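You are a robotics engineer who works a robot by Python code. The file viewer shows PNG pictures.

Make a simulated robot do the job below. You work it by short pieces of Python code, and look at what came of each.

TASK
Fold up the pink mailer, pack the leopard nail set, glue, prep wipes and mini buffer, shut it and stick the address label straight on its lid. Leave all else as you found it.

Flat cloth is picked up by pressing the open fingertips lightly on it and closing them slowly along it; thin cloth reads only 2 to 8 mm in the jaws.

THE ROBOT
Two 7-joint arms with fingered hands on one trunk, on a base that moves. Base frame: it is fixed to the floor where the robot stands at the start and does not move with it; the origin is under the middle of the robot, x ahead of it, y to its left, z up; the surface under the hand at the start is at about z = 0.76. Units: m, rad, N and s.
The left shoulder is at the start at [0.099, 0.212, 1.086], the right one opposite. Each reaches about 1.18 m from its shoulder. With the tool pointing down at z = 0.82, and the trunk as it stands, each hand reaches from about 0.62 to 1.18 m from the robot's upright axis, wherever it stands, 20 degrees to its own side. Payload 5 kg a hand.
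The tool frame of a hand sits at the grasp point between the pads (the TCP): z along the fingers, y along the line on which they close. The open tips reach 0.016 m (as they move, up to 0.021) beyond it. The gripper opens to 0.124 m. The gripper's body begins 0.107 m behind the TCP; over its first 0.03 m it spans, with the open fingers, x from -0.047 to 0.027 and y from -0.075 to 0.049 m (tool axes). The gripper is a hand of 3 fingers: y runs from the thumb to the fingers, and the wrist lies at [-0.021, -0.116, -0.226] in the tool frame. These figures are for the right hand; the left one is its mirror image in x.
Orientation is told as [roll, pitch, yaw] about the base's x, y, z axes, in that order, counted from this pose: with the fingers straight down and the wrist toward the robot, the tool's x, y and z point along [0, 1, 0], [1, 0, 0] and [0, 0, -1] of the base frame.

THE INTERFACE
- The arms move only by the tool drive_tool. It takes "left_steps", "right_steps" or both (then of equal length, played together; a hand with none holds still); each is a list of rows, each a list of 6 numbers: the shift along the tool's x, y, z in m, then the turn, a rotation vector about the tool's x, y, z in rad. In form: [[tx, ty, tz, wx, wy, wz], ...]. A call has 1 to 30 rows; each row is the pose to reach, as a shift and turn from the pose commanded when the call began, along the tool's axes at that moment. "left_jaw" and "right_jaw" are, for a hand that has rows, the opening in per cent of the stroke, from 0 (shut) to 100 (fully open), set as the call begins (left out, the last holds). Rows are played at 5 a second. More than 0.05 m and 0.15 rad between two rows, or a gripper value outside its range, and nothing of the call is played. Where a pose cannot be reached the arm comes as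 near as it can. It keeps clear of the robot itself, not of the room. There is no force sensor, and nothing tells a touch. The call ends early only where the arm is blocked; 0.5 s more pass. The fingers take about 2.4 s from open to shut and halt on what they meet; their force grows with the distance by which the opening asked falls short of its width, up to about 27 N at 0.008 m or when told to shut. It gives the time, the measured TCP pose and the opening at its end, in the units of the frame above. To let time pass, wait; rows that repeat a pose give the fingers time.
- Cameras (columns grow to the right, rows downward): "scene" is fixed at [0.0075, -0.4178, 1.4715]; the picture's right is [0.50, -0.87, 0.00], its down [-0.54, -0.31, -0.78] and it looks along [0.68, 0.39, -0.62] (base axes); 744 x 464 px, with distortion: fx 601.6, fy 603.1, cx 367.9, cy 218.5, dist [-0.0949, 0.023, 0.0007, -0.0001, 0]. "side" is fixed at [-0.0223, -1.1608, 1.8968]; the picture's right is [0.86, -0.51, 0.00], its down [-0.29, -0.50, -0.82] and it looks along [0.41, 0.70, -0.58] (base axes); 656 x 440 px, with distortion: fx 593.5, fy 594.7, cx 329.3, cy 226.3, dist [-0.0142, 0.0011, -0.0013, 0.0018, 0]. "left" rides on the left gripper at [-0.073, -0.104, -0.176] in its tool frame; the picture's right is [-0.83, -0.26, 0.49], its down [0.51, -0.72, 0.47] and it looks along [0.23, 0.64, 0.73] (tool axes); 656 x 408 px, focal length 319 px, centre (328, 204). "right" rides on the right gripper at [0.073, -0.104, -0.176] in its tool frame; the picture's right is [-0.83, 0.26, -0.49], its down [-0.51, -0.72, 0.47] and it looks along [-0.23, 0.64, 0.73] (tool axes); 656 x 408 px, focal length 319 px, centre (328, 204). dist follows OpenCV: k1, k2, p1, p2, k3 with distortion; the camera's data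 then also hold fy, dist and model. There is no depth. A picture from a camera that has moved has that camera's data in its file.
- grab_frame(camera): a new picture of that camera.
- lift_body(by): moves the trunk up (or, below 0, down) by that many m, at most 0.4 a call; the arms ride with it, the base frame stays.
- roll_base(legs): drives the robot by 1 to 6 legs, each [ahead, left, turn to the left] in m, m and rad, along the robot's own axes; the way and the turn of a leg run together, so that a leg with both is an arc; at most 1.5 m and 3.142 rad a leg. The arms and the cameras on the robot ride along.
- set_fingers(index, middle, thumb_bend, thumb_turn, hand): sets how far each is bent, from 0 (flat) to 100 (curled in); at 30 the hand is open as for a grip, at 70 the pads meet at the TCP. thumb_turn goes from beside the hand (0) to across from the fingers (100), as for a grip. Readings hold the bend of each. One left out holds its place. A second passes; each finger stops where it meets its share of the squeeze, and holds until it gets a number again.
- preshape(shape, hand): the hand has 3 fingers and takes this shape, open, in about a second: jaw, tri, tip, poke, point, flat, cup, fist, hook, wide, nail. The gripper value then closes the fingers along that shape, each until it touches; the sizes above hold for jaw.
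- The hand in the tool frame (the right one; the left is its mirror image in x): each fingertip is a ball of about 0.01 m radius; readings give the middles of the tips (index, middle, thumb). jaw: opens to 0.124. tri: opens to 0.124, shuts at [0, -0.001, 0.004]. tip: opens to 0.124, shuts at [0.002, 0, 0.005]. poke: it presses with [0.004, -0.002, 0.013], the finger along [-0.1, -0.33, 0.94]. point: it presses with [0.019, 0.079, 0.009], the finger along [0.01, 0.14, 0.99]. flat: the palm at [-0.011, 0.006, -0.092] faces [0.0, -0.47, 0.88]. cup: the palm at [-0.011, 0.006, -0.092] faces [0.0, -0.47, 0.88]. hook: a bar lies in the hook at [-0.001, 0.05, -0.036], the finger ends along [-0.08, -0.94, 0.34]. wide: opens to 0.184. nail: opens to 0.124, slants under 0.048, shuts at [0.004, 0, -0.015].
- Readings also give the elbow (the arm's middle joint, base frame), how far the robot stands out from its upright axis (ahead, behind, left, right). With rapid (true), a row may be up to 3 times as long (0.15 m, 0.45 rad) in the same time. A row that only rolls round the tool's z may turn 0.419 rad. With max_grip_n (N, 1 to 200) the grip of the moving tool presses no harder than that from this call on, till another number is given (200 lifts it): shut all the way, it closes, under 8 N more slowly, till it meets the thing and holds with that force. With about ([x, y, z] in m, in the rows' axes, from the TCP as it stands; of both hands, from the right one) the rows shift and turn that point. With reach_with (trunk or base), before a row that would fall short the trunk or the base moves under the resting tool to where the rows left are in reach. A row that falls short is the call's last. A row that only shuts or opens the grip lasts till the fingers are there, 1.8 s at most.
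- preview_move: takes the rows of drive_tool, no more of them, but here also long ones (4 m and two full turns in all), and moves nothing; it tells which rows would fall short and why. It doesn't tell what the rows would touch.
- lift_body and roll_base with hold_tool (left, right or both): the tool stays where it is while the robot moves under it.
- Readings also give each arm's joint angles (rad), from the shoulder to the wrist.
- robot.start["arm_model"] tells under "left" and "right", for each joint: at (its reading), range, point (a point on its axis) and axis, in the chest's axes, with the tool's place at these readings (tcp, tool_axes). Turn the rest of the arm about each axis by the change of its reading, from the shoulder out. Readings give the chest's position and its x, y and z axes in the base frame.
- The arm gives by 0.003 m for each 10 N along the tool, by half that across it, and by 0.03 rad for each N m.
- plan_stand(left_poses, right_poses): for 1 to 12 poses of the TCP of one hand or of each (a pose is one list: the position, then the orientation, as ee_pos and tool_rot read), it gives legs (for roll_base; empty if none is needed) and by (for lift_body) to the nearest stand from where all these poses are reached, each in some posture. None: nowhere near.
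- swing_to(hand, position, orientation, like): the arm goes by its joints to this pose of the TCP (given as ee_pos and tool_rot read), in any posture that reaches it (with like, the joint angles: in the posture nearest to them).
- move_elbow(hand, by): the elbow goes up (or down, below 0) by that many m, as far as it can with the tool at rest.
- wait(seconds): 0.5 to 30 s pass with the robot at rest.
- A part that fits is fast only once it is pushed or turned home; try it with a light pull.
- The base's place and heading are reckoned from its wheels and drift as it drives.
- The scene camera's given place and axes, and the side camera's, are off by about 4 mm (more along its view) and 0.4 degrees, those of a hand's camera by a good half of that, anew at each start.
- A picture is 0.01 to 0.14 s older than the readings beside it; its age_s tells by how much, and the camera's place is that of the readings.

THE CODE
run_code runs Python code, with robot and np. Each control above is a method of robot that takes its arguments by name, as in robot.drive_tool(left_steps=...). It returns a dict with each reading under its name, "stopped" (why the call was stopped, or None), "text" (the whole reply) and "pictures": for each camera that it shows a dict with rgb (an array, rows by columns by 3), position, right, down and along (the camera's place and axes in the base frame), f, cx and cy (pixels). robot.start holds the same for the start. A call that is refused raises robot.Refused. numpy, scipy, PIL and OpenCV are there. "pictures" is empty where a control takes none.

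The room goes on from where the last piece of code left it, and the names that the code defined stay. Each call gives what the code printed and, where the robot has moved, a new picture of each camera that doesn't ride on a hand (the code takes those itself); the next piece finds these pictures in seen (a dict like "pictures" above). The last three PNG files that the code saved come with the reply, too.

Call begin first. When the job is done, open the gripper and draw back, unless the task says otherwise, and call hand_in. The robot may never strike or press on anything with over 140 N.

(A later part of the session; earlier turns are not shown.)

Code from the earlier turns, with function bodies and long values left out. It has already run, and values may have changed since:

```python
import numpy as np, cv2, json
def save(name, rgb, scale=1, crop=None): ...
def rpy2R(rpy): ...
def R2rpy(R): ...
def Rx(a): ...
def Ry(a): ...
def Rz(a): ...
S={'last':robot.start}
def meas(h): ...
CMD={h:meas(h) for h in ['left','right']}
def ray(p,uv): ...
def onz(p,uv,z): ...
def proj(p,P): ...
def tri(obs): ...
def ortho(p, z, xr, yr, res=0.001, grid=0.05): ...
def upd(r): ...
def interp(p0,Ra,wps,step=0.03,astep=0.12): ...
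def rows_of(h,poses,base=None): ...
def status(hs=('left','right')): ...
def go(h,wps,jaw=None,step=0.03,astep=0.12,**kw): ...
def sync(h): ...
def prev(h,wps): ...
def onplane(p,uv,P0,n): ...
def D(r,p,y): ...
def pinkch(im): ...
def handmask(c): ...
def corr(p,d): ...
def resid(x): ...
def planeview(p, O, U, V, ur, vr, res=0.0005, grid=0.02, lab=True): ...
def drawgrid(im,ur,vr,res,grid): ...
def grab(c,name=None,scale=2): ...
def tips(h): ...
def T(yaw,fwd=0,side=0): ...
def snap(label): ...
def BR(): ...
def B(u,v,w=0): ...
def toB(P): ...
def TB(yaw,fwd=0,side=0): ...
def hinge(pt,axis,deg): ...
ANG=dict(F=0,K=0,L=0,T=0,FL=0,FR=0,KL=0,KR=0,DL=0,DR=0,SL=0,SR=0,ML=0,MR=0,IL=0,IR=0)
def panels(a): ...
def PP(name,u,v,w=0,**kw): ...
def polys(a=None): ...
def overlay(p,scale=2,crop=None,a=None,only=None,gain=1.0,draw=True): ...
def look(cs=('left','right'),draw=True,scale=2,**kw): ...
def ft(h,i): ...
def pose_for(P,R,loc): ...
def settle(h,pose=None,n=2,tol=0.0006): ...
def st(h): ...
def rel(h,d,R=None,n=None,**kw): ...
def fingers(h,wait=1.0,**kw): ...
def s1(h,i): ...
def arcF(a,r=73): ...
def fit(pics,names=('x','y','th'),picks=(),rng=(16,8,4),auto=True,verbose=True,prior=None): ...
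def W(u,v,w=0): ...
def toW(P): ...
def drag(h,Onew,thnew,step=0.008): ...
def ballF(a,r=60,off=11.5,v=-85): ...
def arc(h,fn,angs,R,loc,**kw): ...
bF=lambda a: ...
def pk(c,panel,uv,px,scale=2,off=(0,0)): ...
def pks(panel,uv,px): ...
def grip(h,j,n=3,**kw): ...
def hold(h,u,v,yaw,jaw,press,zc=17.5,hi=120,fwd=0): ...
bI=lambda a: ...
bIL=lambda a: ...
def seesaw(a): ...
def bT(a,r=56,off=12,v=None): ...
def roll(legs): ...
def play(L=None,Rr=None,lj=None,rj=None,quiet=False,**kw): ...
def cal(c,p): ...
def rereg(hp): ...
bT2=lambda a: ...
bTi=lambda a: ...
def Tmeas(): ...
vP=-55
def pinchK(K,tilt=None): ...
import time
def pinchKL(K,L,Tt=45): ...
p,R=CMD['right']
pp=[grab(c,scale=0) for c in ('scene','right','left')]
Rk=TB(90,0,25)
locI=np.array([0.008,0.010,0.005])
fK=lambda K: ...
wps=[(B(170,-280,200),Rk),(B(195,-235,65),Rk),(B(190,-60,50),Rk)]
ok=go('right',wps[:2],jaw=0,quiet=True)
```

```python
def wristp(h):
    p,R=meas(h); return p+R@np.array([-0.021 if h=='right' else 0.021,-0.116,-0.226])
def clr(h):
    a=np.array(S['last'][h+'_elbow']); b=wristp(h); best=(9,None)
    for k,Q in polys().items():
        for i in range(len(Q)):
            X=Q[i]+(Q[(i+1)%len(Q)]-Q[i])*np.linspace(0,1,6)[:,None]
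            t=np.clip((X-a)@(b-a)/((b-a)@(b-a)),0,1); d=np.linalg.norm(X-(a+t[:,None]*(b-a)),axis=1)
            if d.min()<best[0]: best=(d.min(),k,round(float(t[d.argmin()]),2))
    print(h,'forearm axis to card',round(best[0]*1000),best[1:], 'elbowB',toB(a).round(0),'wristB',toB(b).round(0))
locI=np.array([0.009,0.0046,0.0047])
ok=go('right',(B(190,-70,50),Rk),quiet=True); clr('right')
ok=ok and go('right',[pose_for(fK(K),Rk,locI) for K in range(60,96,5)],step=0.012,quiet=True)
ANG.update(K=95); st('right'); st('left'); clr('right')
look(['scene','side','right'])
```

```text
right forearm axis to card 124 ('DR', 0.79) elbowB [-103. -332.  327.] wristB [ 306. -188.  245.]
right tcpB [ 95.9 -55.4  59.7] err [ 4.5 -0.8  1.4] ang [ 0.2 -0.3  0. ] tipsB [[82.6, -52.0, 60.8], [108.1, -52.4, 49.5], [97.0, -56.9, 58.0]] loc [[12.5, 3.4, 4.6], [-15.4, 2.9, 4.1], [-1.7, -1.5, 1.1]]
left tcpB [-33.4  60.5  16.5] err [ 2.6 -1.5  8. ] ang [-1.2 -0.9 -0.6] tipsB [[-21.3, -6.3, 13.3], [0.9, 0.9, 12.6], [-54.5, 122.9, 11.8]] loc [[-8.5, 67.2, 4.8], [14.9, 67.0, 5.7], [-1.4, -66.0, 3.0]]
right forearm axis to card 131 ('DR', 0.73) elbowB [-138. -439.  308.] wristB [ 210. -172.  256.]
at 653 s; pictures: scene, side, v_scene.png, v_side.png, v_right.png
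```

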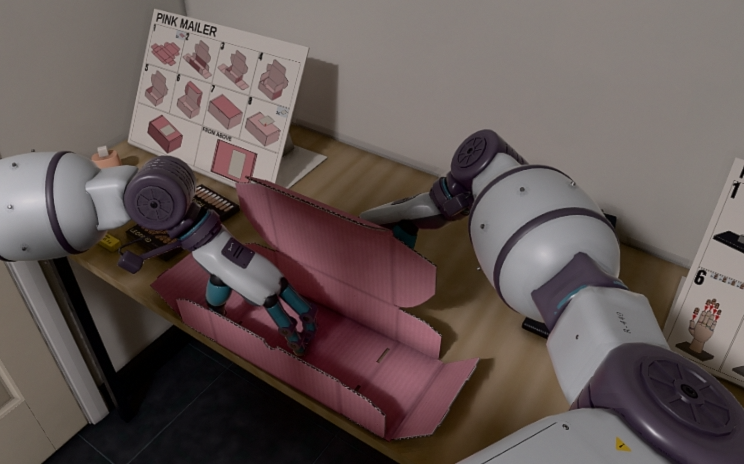

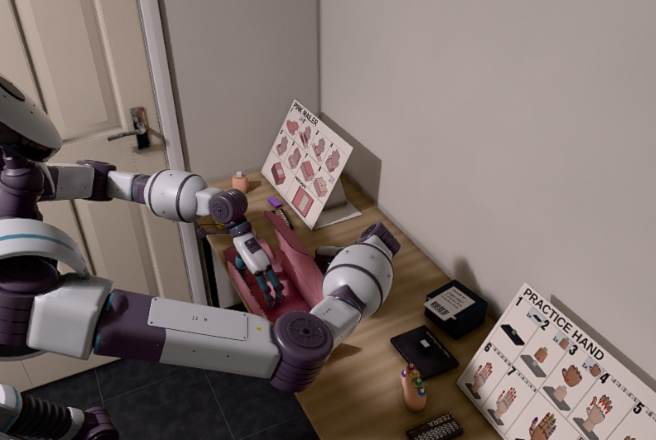

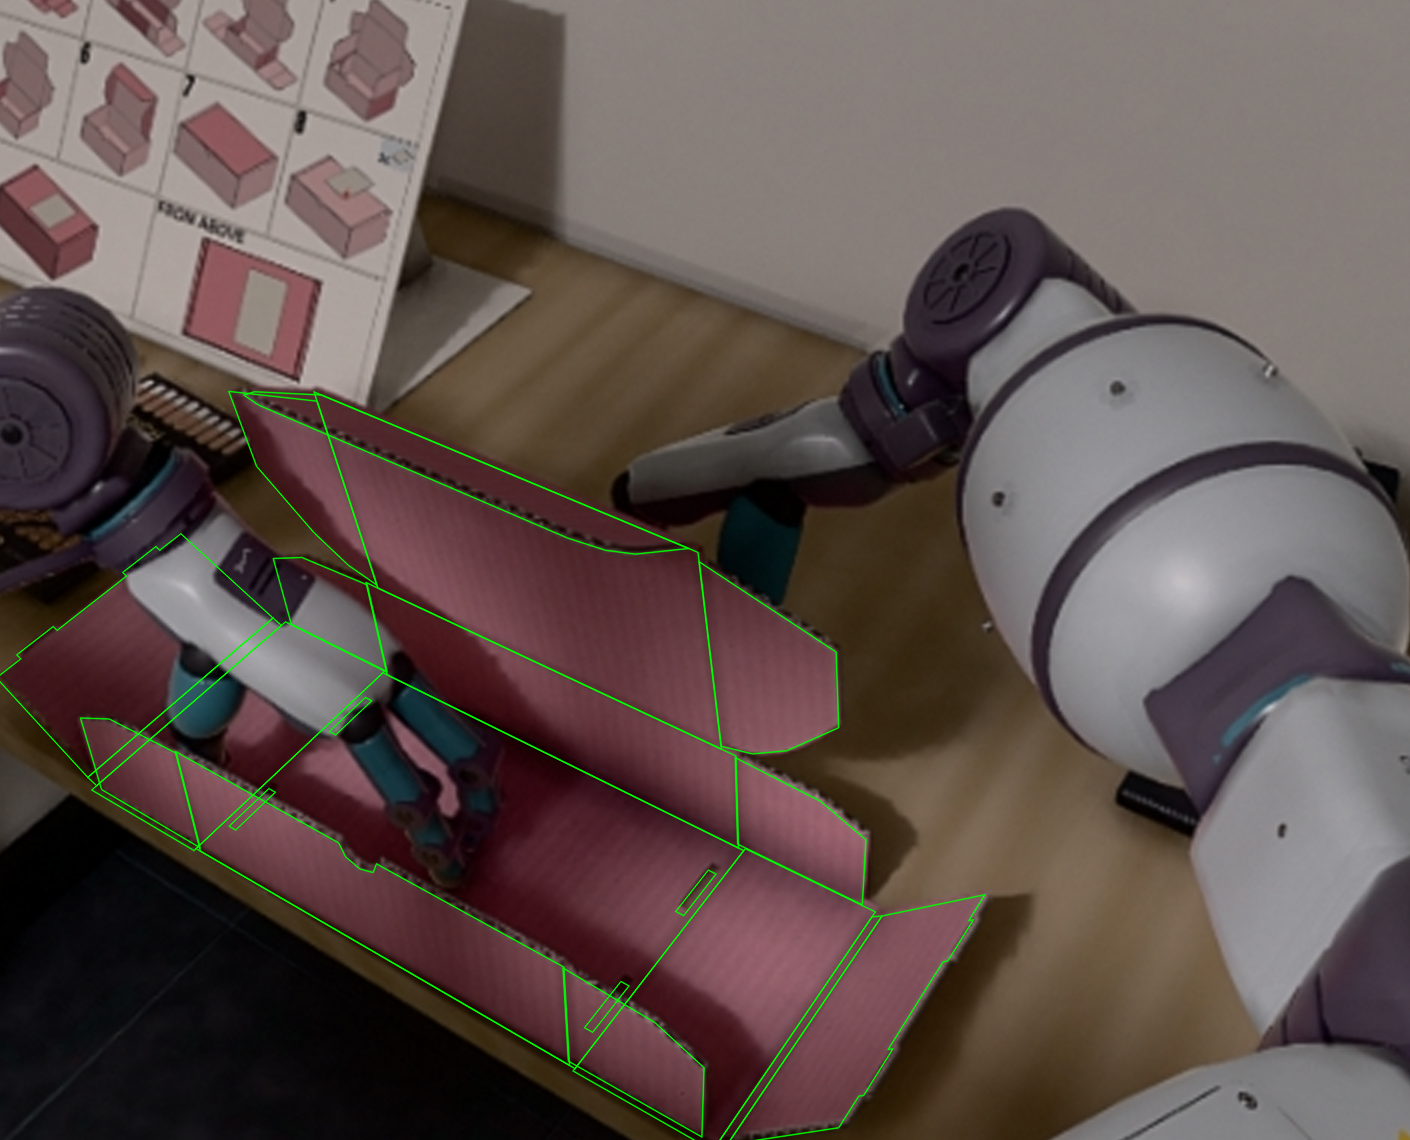

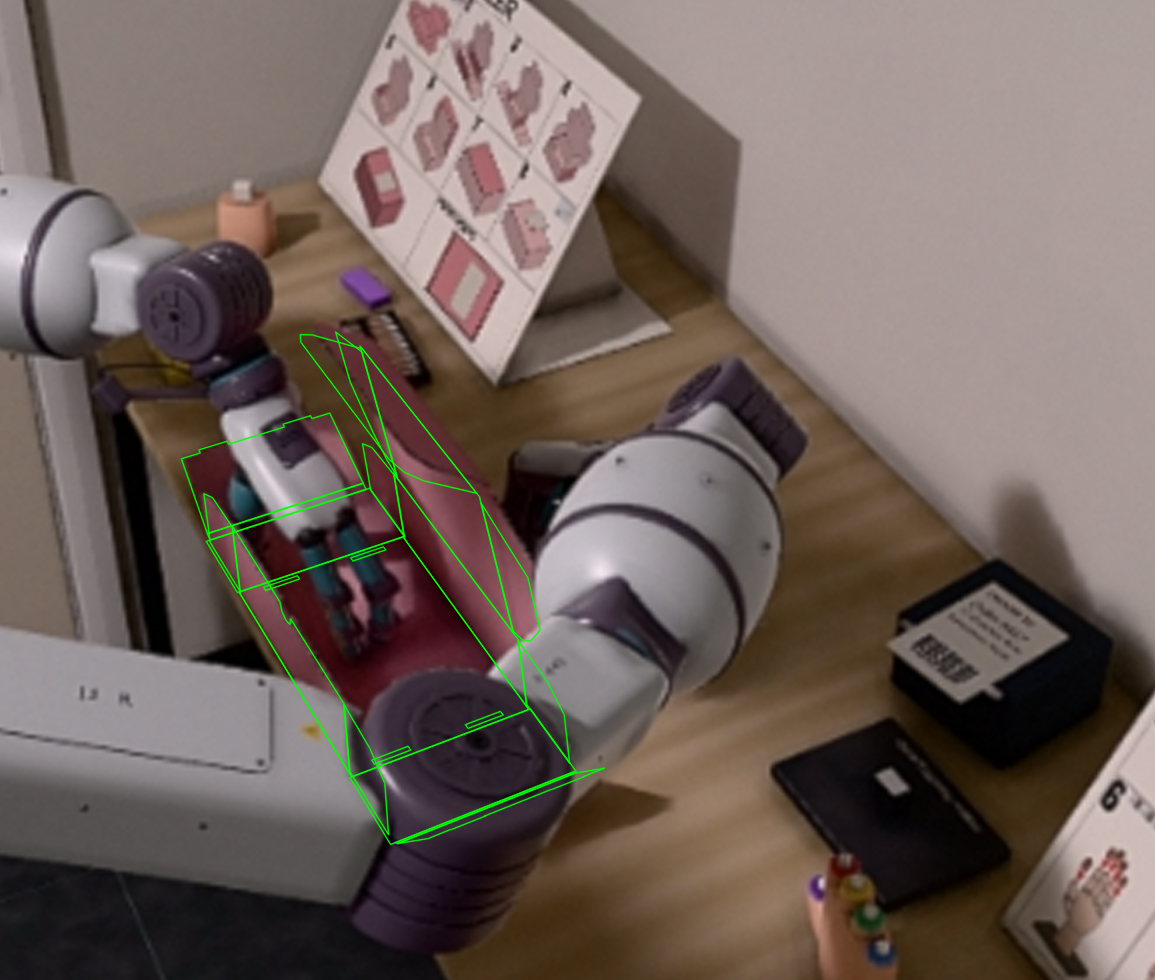

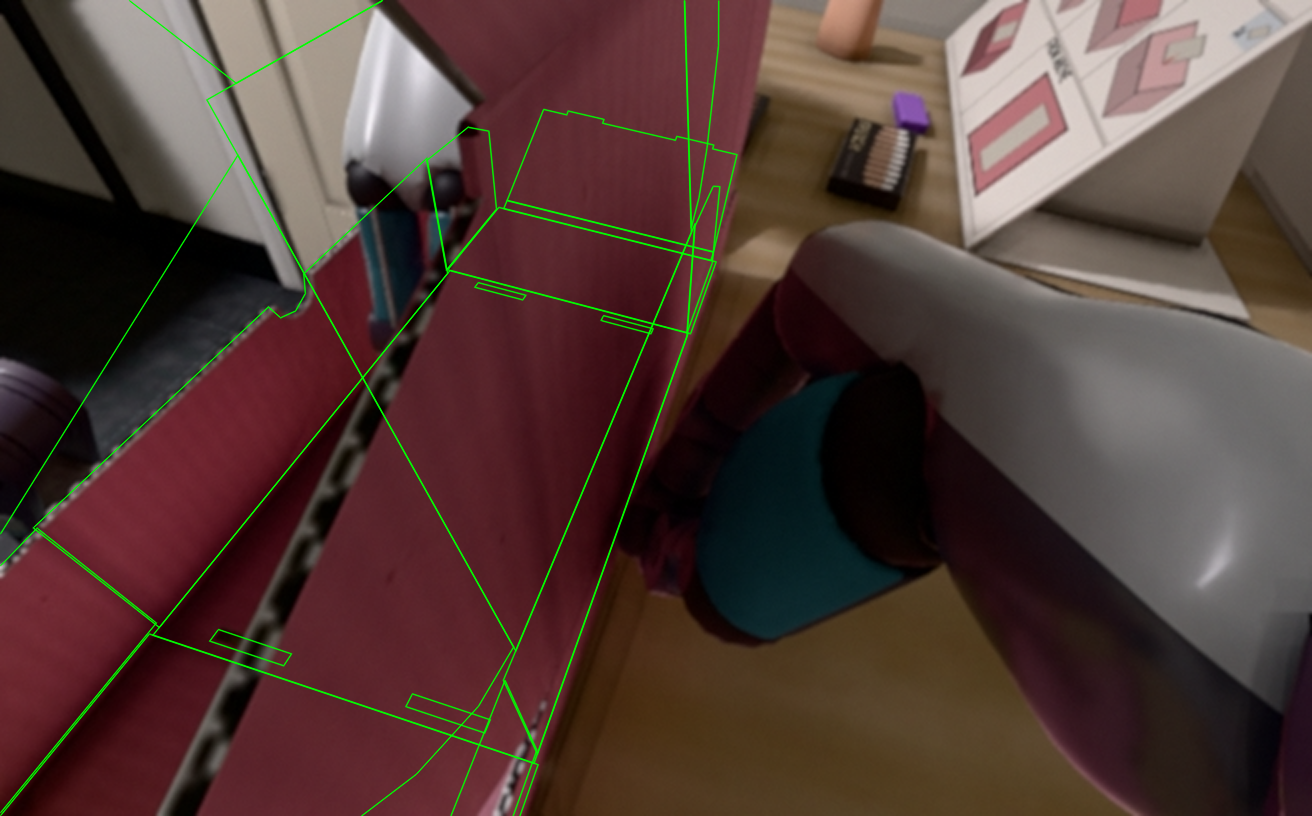

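```python
ok=go('right',[pose_for(fK(K),Rk,locI) for K in range(98,118,3)],step=0.012,quiet=True)
ANG.update(K=114); st('right'); st('left'); clr('right')
fit([grab('scene',scale=0),grab('side',scale=0)],names=('K','L','T'),rng=(8,4))
look(['scene','side','left'])
```

```text
right tcpB [ 73.7 -53.7  59.6] err [3.6 0.9 2.6] ang [ 0.2 -0.3  0. ] tipsB [[67.3, -50.2, 58.7], [86.0, -46.5, 47.0], [78.9, -54.1, 57.8]] loc [[5.4, 3.5, 3.5], [-16.5, 7.1, 6.3], [-5.5, -0.4, -0.6]]
left tcpB [-33.2  61.9  16.2] err [ 2.8 -0.1  7.7] ang [-0.9 -0.9 -0.5] tipsB [[-21.0, -4.8, 12.7], [1.3, 2.4, 12.0], [-54.8, 123.4, 12.2]] loc [[-8.5, 67.2, 4.8], [14.9, 67.0, 5.7], [-2.1, -65.2, 2.7]]
right forearm axis to card 165 ('DR', 0.68) elbowB [-152. -451.  303.] wristB [ 187. -170.  256.]
fit {'K': 108.3, 'L': 6.9, 'T': 49.5} n {'base': 53, 'F': 53, 'L': 88, 'T': 50, 'FL': 21, 'DL': 34, 'SL': 22, 'IL': 37, 'FR': 8, 'KR': 8, 'DR': 19, 'SR': 10, 'MR': 1, 'IR': 30, 'K': 25, 'KL': 28} med 0.55 picks []
at 660 s; pictures: scene, side, v_scene.png, v_side.png, v_left.png
```

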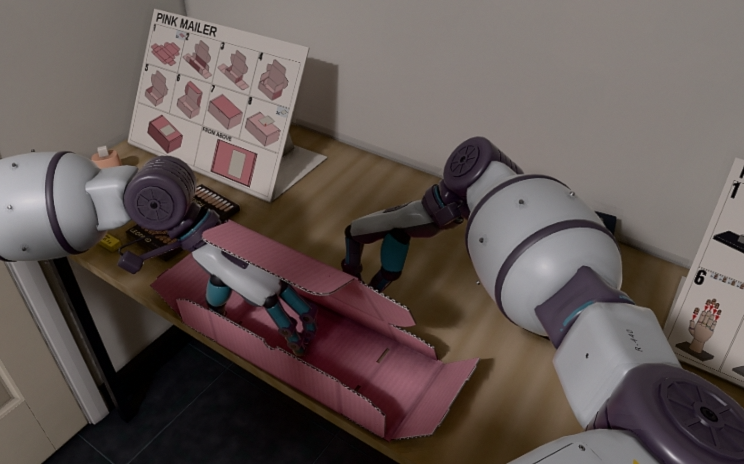

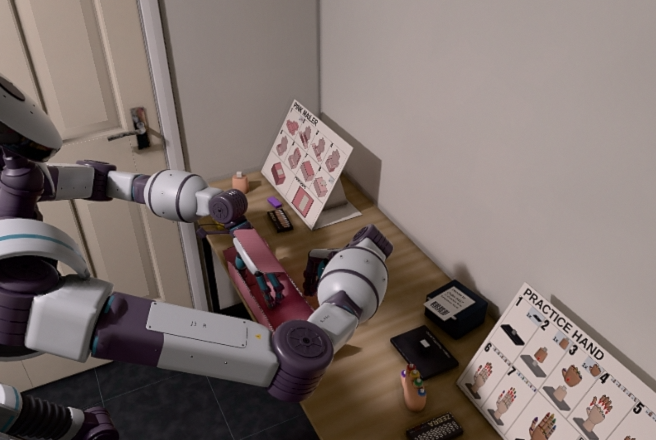

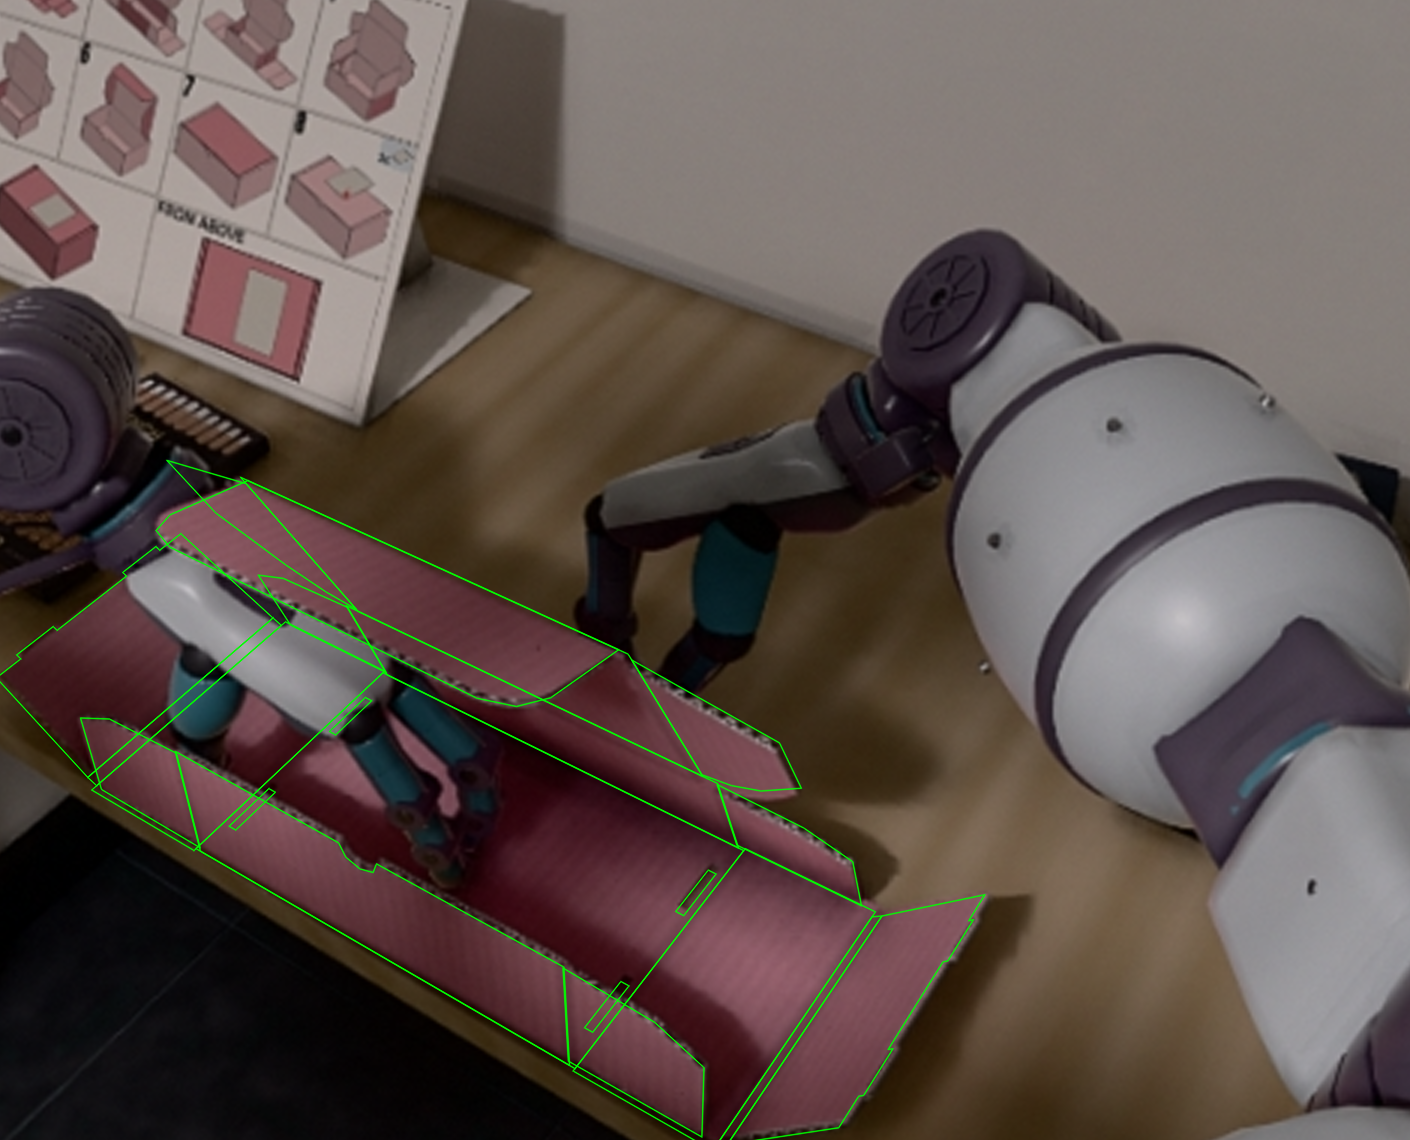

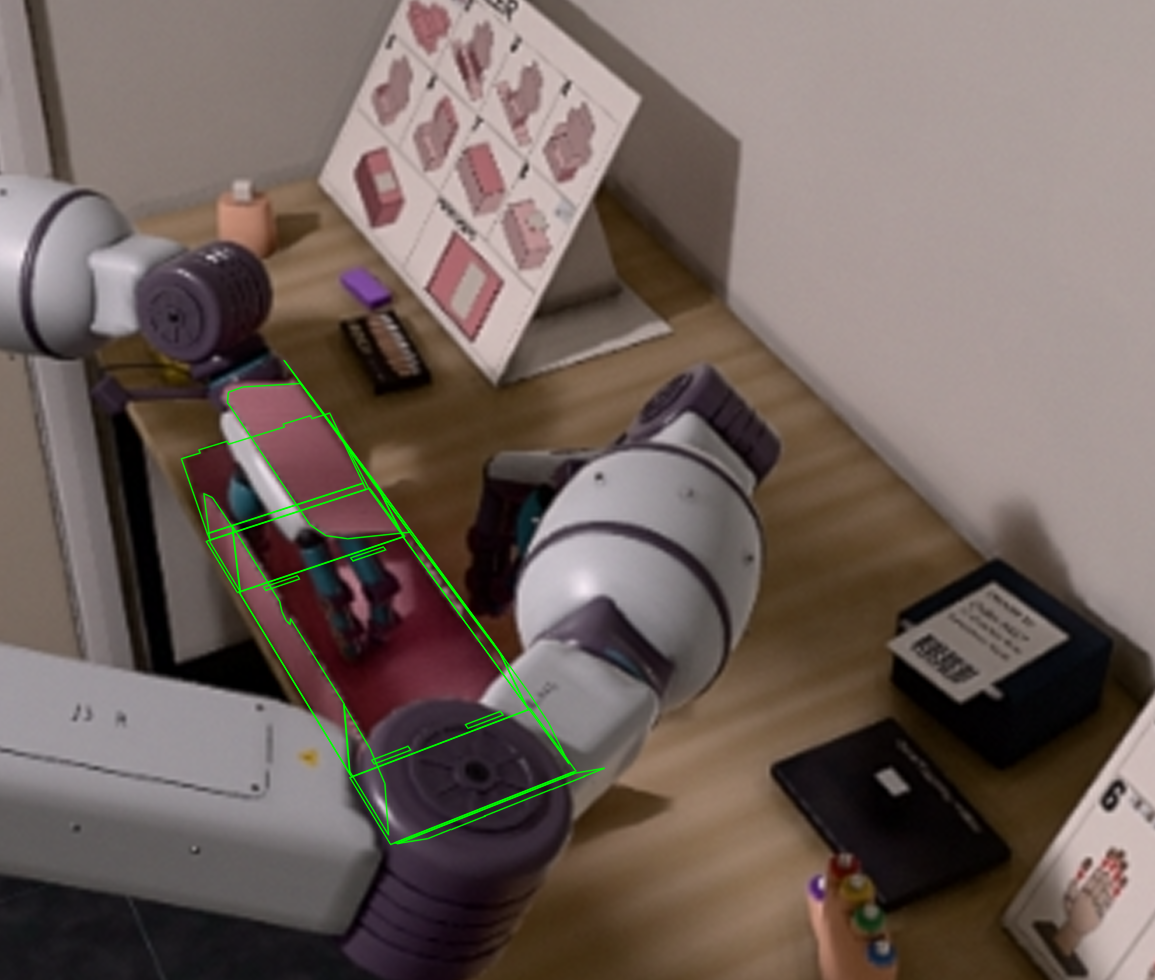

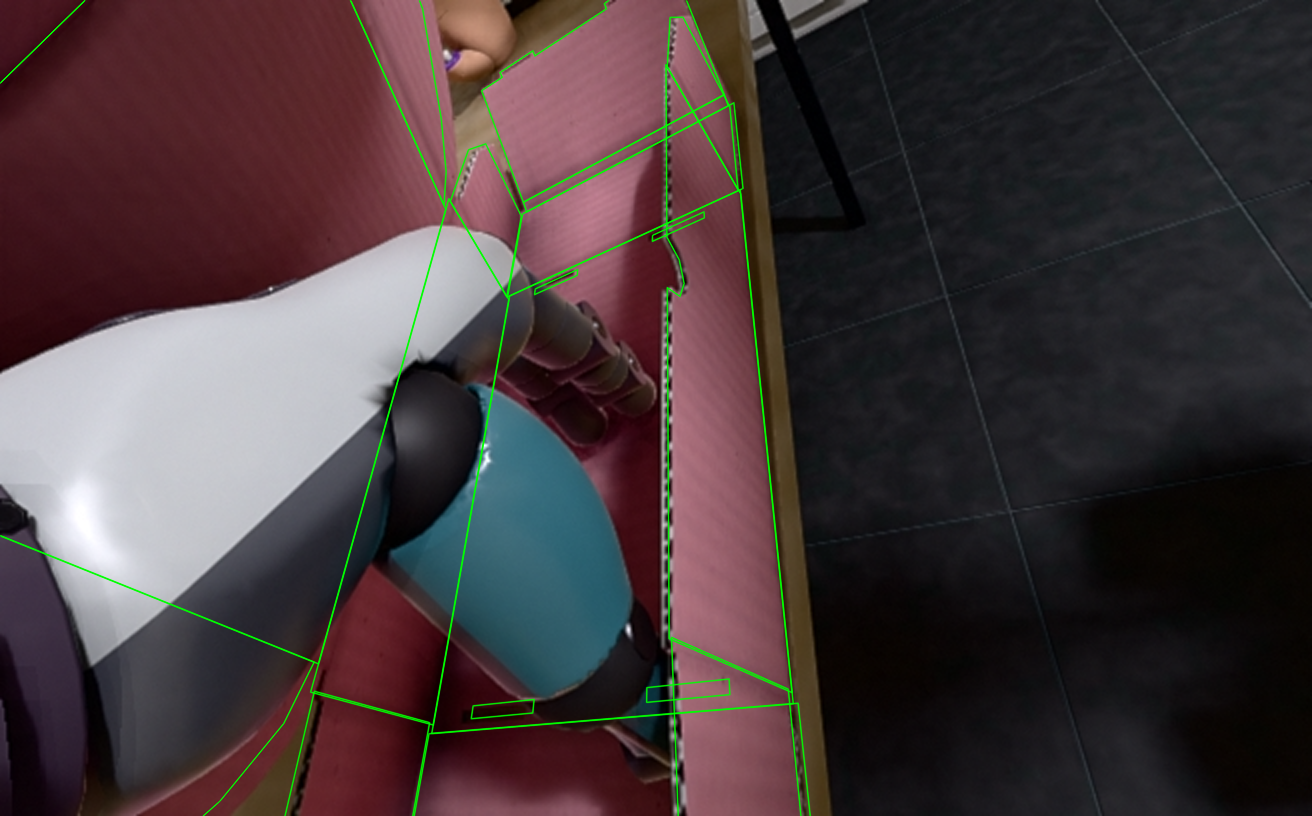

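```python
ok=go('right',[pose_for(fK(K),Rk,locI) for K in (118,120)],step=0.012,quiet=True)
t0=time.time(); upd(robot.wait(seconds=30)); upd(robot.wait(seconds=30)); print(time.time()-t0)
st('right'); st('left')
fit([grab('scene',scale=0),grab('side',scale=0)],names=('K','L','T'),rng=(8,4))
ok=go('right',[pose_for(fK(K),Rk,locI) for K in range(115,74,-5)],step=0.012,quiet=True)
ANG.update(K=88,L=6)
fit([grab('scene',scale=0),grab('side',scale=0)],names=('K','L','T'),rng=(12,8,4))
look(['scene','side','left'])
```

```text
127.69888472557068
right tcpB [ 69.4 -55.2  58.2] err [ 3.2 -0.6  2.3] ang [ 0.3 -0.1 -0. ] tipsB [[63.1, -51.6, 57.3], [81.8, -48.0, 45.6], [74.7, -55.5, 56.4]] loc [[5.4, 3.5, 3.5], [-16.5, 7.1, 6.3], [-5.5, -0.4, -0.6]]
left tcpB [-34.9  62.5  16.5] err [1.1 0.5 8. ] ang [-0.9 -1.  -0.1] tipsB [[-22.3, -4.1, 12.9], [-0.2, 3.6, 12.5], [-55.2, 123.5, 12.0]] loc [[-8.5, 67.2, 4.8], [14.9, 66.7, 5.4], [-0.6, -64.3, 3.3]]
fit {'K': 110.0, 'L': 4.8, 'T': 47.6} n {'base': 54, 'F': 52, 'L': 80, 'T': 49, 'FL': 22, 'DL': 35, 'SL': 24, 'IL': 38, 'FR': 8, 'KR': 6, 'DR': 14, 'SR': 10, 'MR': 1, 'IR': 27, 'K': 23, 'KL': 28} med 0.61 picks []
fit {'K': 91.3, 'L': 1.7, 'T': 49.8} n {'base': 38, 'F': 41, 'L': 39, 'T': 51, 'FL': 23, 'KL': 9, 'DL': 29, 'SL': 15, 'IL': 38, 'FR': 8, 'KR': 12, 'DR': 29, 'SR': 11, 'MR': 1, 'IR': 30} med 0.47 picks []
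at 734 s; pictures: scene, side, v_scene.png, v_side.png, v_left.png
```

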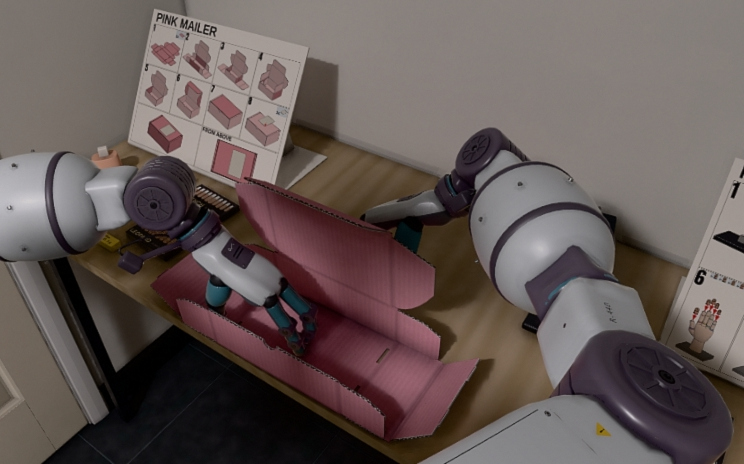

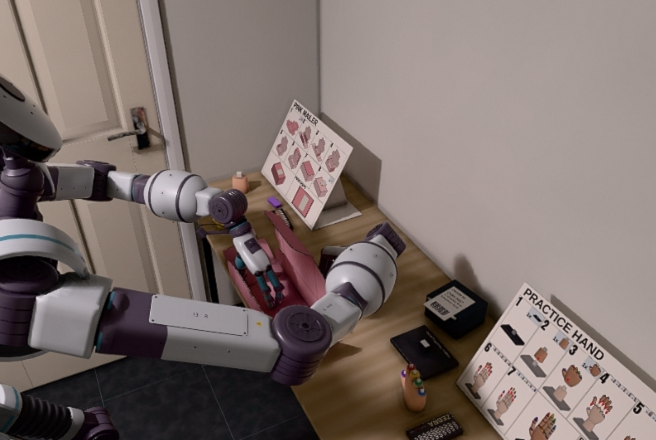

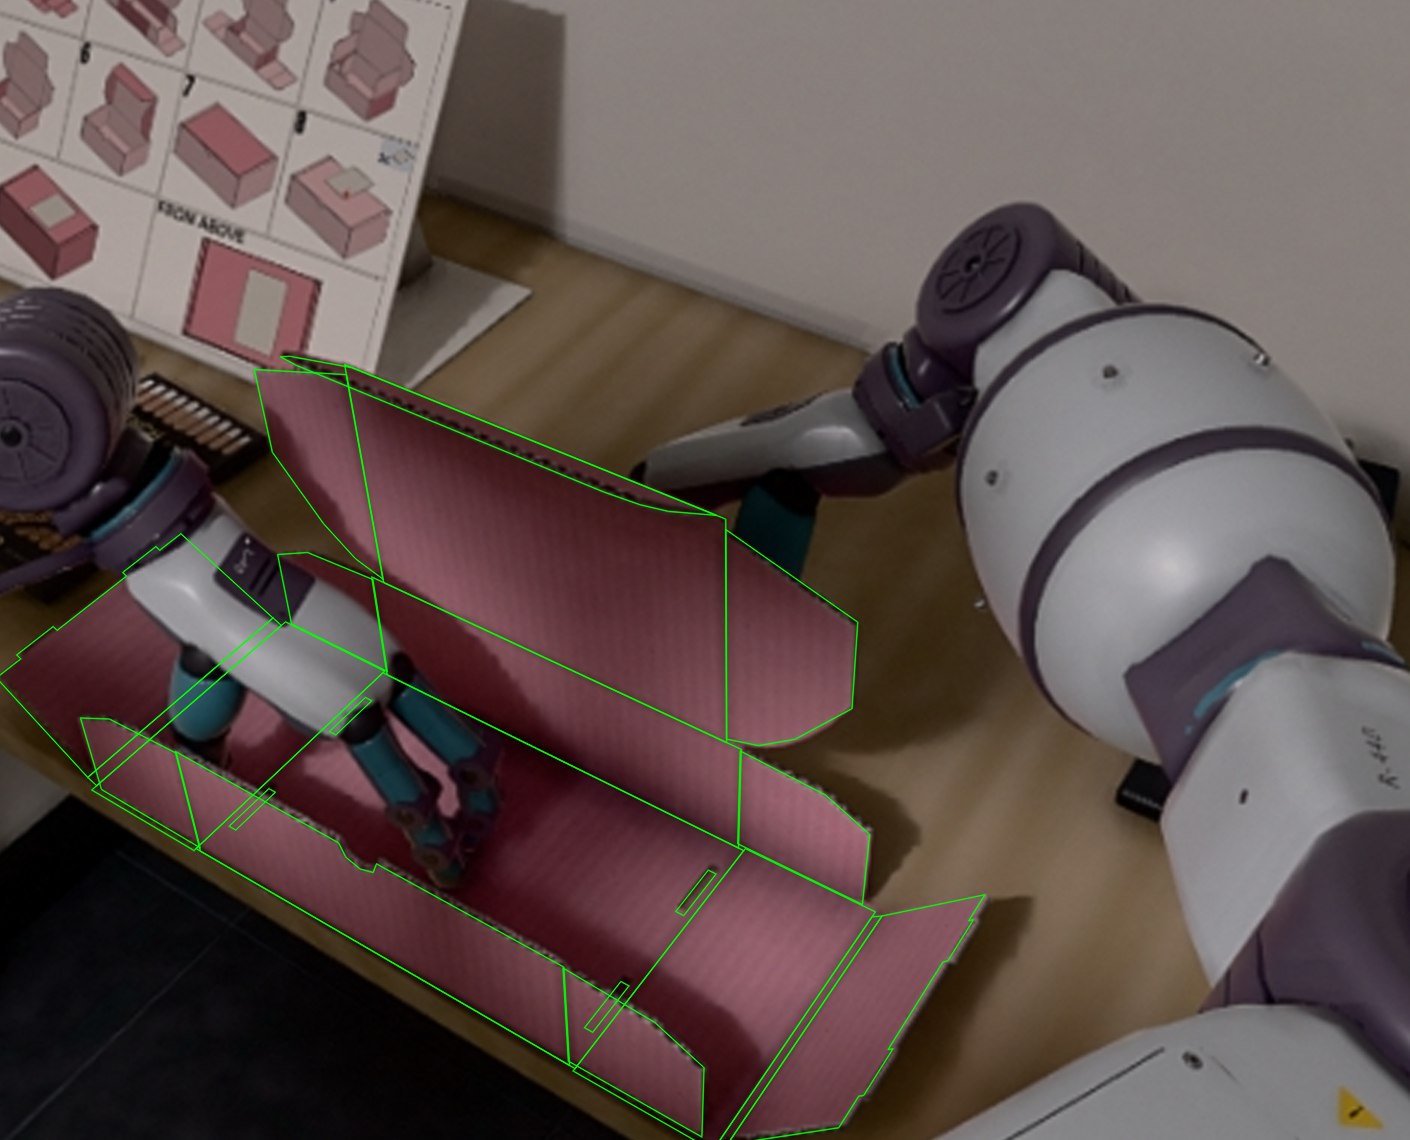

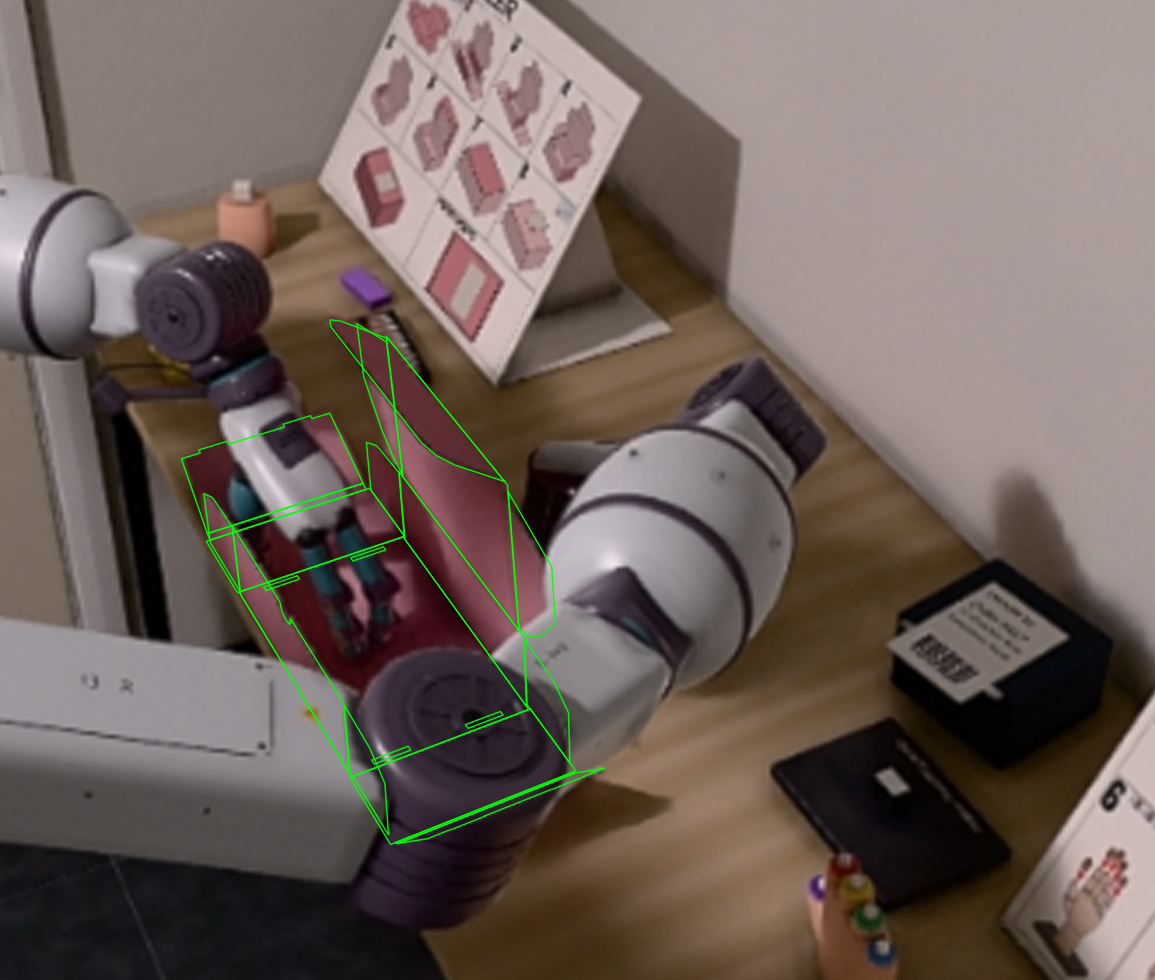

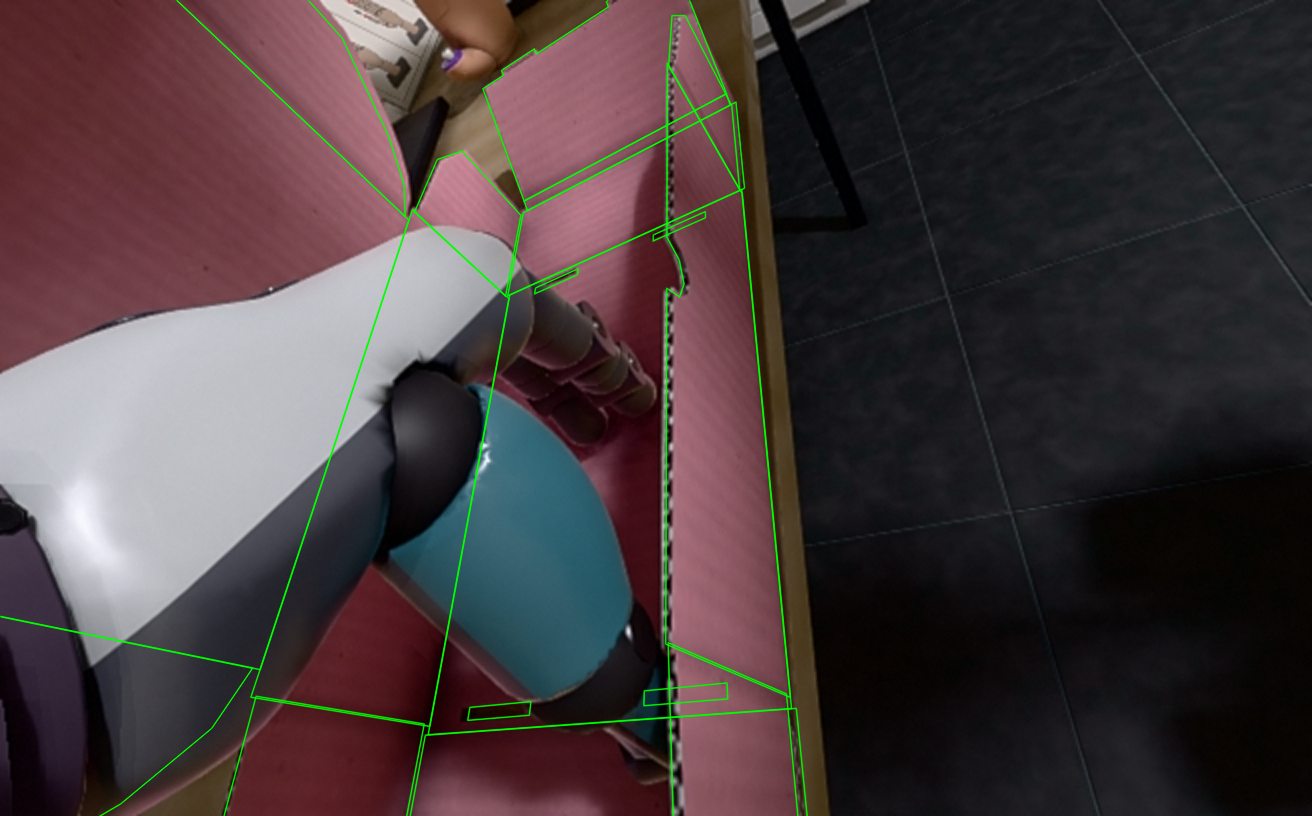

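```python
ok=go('right',[(B(135,-70,60),Rk),(B(150,-250,80),Rk),(B(130,-300,160),TB(90,0,5))],quiet=True)
upd(robot.preshape(shape='flat',hand='right')); 
fingers('right',2.5,index=8,middle=90)
sync('right'); st('right'); clr('right')
fit([grab('scene',scale=0),grab('side',scale=0),grab('right',scale=0)],names=('K','L','T'),rng=(8,4))
look(['scene','side','right'])
```

```text
right bend [8.0, 89.0, 33.0, 9.0] loc [[14.0, 108.4, -19.1], [-13.8, -16.7, -43.9], [52.0, 69.8, -58.2]]
right tcpB [ 130.3 -300.   162.5] err [0. 0. 0.] ang [0. 0. 0.] tipsB [[117.7, -191.7, 183.1], [147.9, -316.8, 205.0], [83.3, -230.5, 225.2]] loc [[14.0, 108.4, -19.1], [-13.8, -16.7, -43.9], [52.0, 69.8, -58.2]]
right forearm axis to card 333 ('DR', 1.0) elbowB [-231. -604.  379.] wristB [ 171. -417.  386.]
fit {'K': 87.2, 'L': 7.8, 'T': 48.4} n {'base': 64, 'F': 62, 'K': 37, 'L': 77, 'T': 57, 'FL': 21, 'KL': 32, 'DL': 47, 'SL': 18, 'IL': 43, 'FR': 21, 'KR': 31, 'DR': 59, 'SR': 36, 'MR': 23, 'IR': 61} med 0.83 picks []
at 746 s; pictures: scene, side, v_scene.png, v_side.png, v_right.png
```

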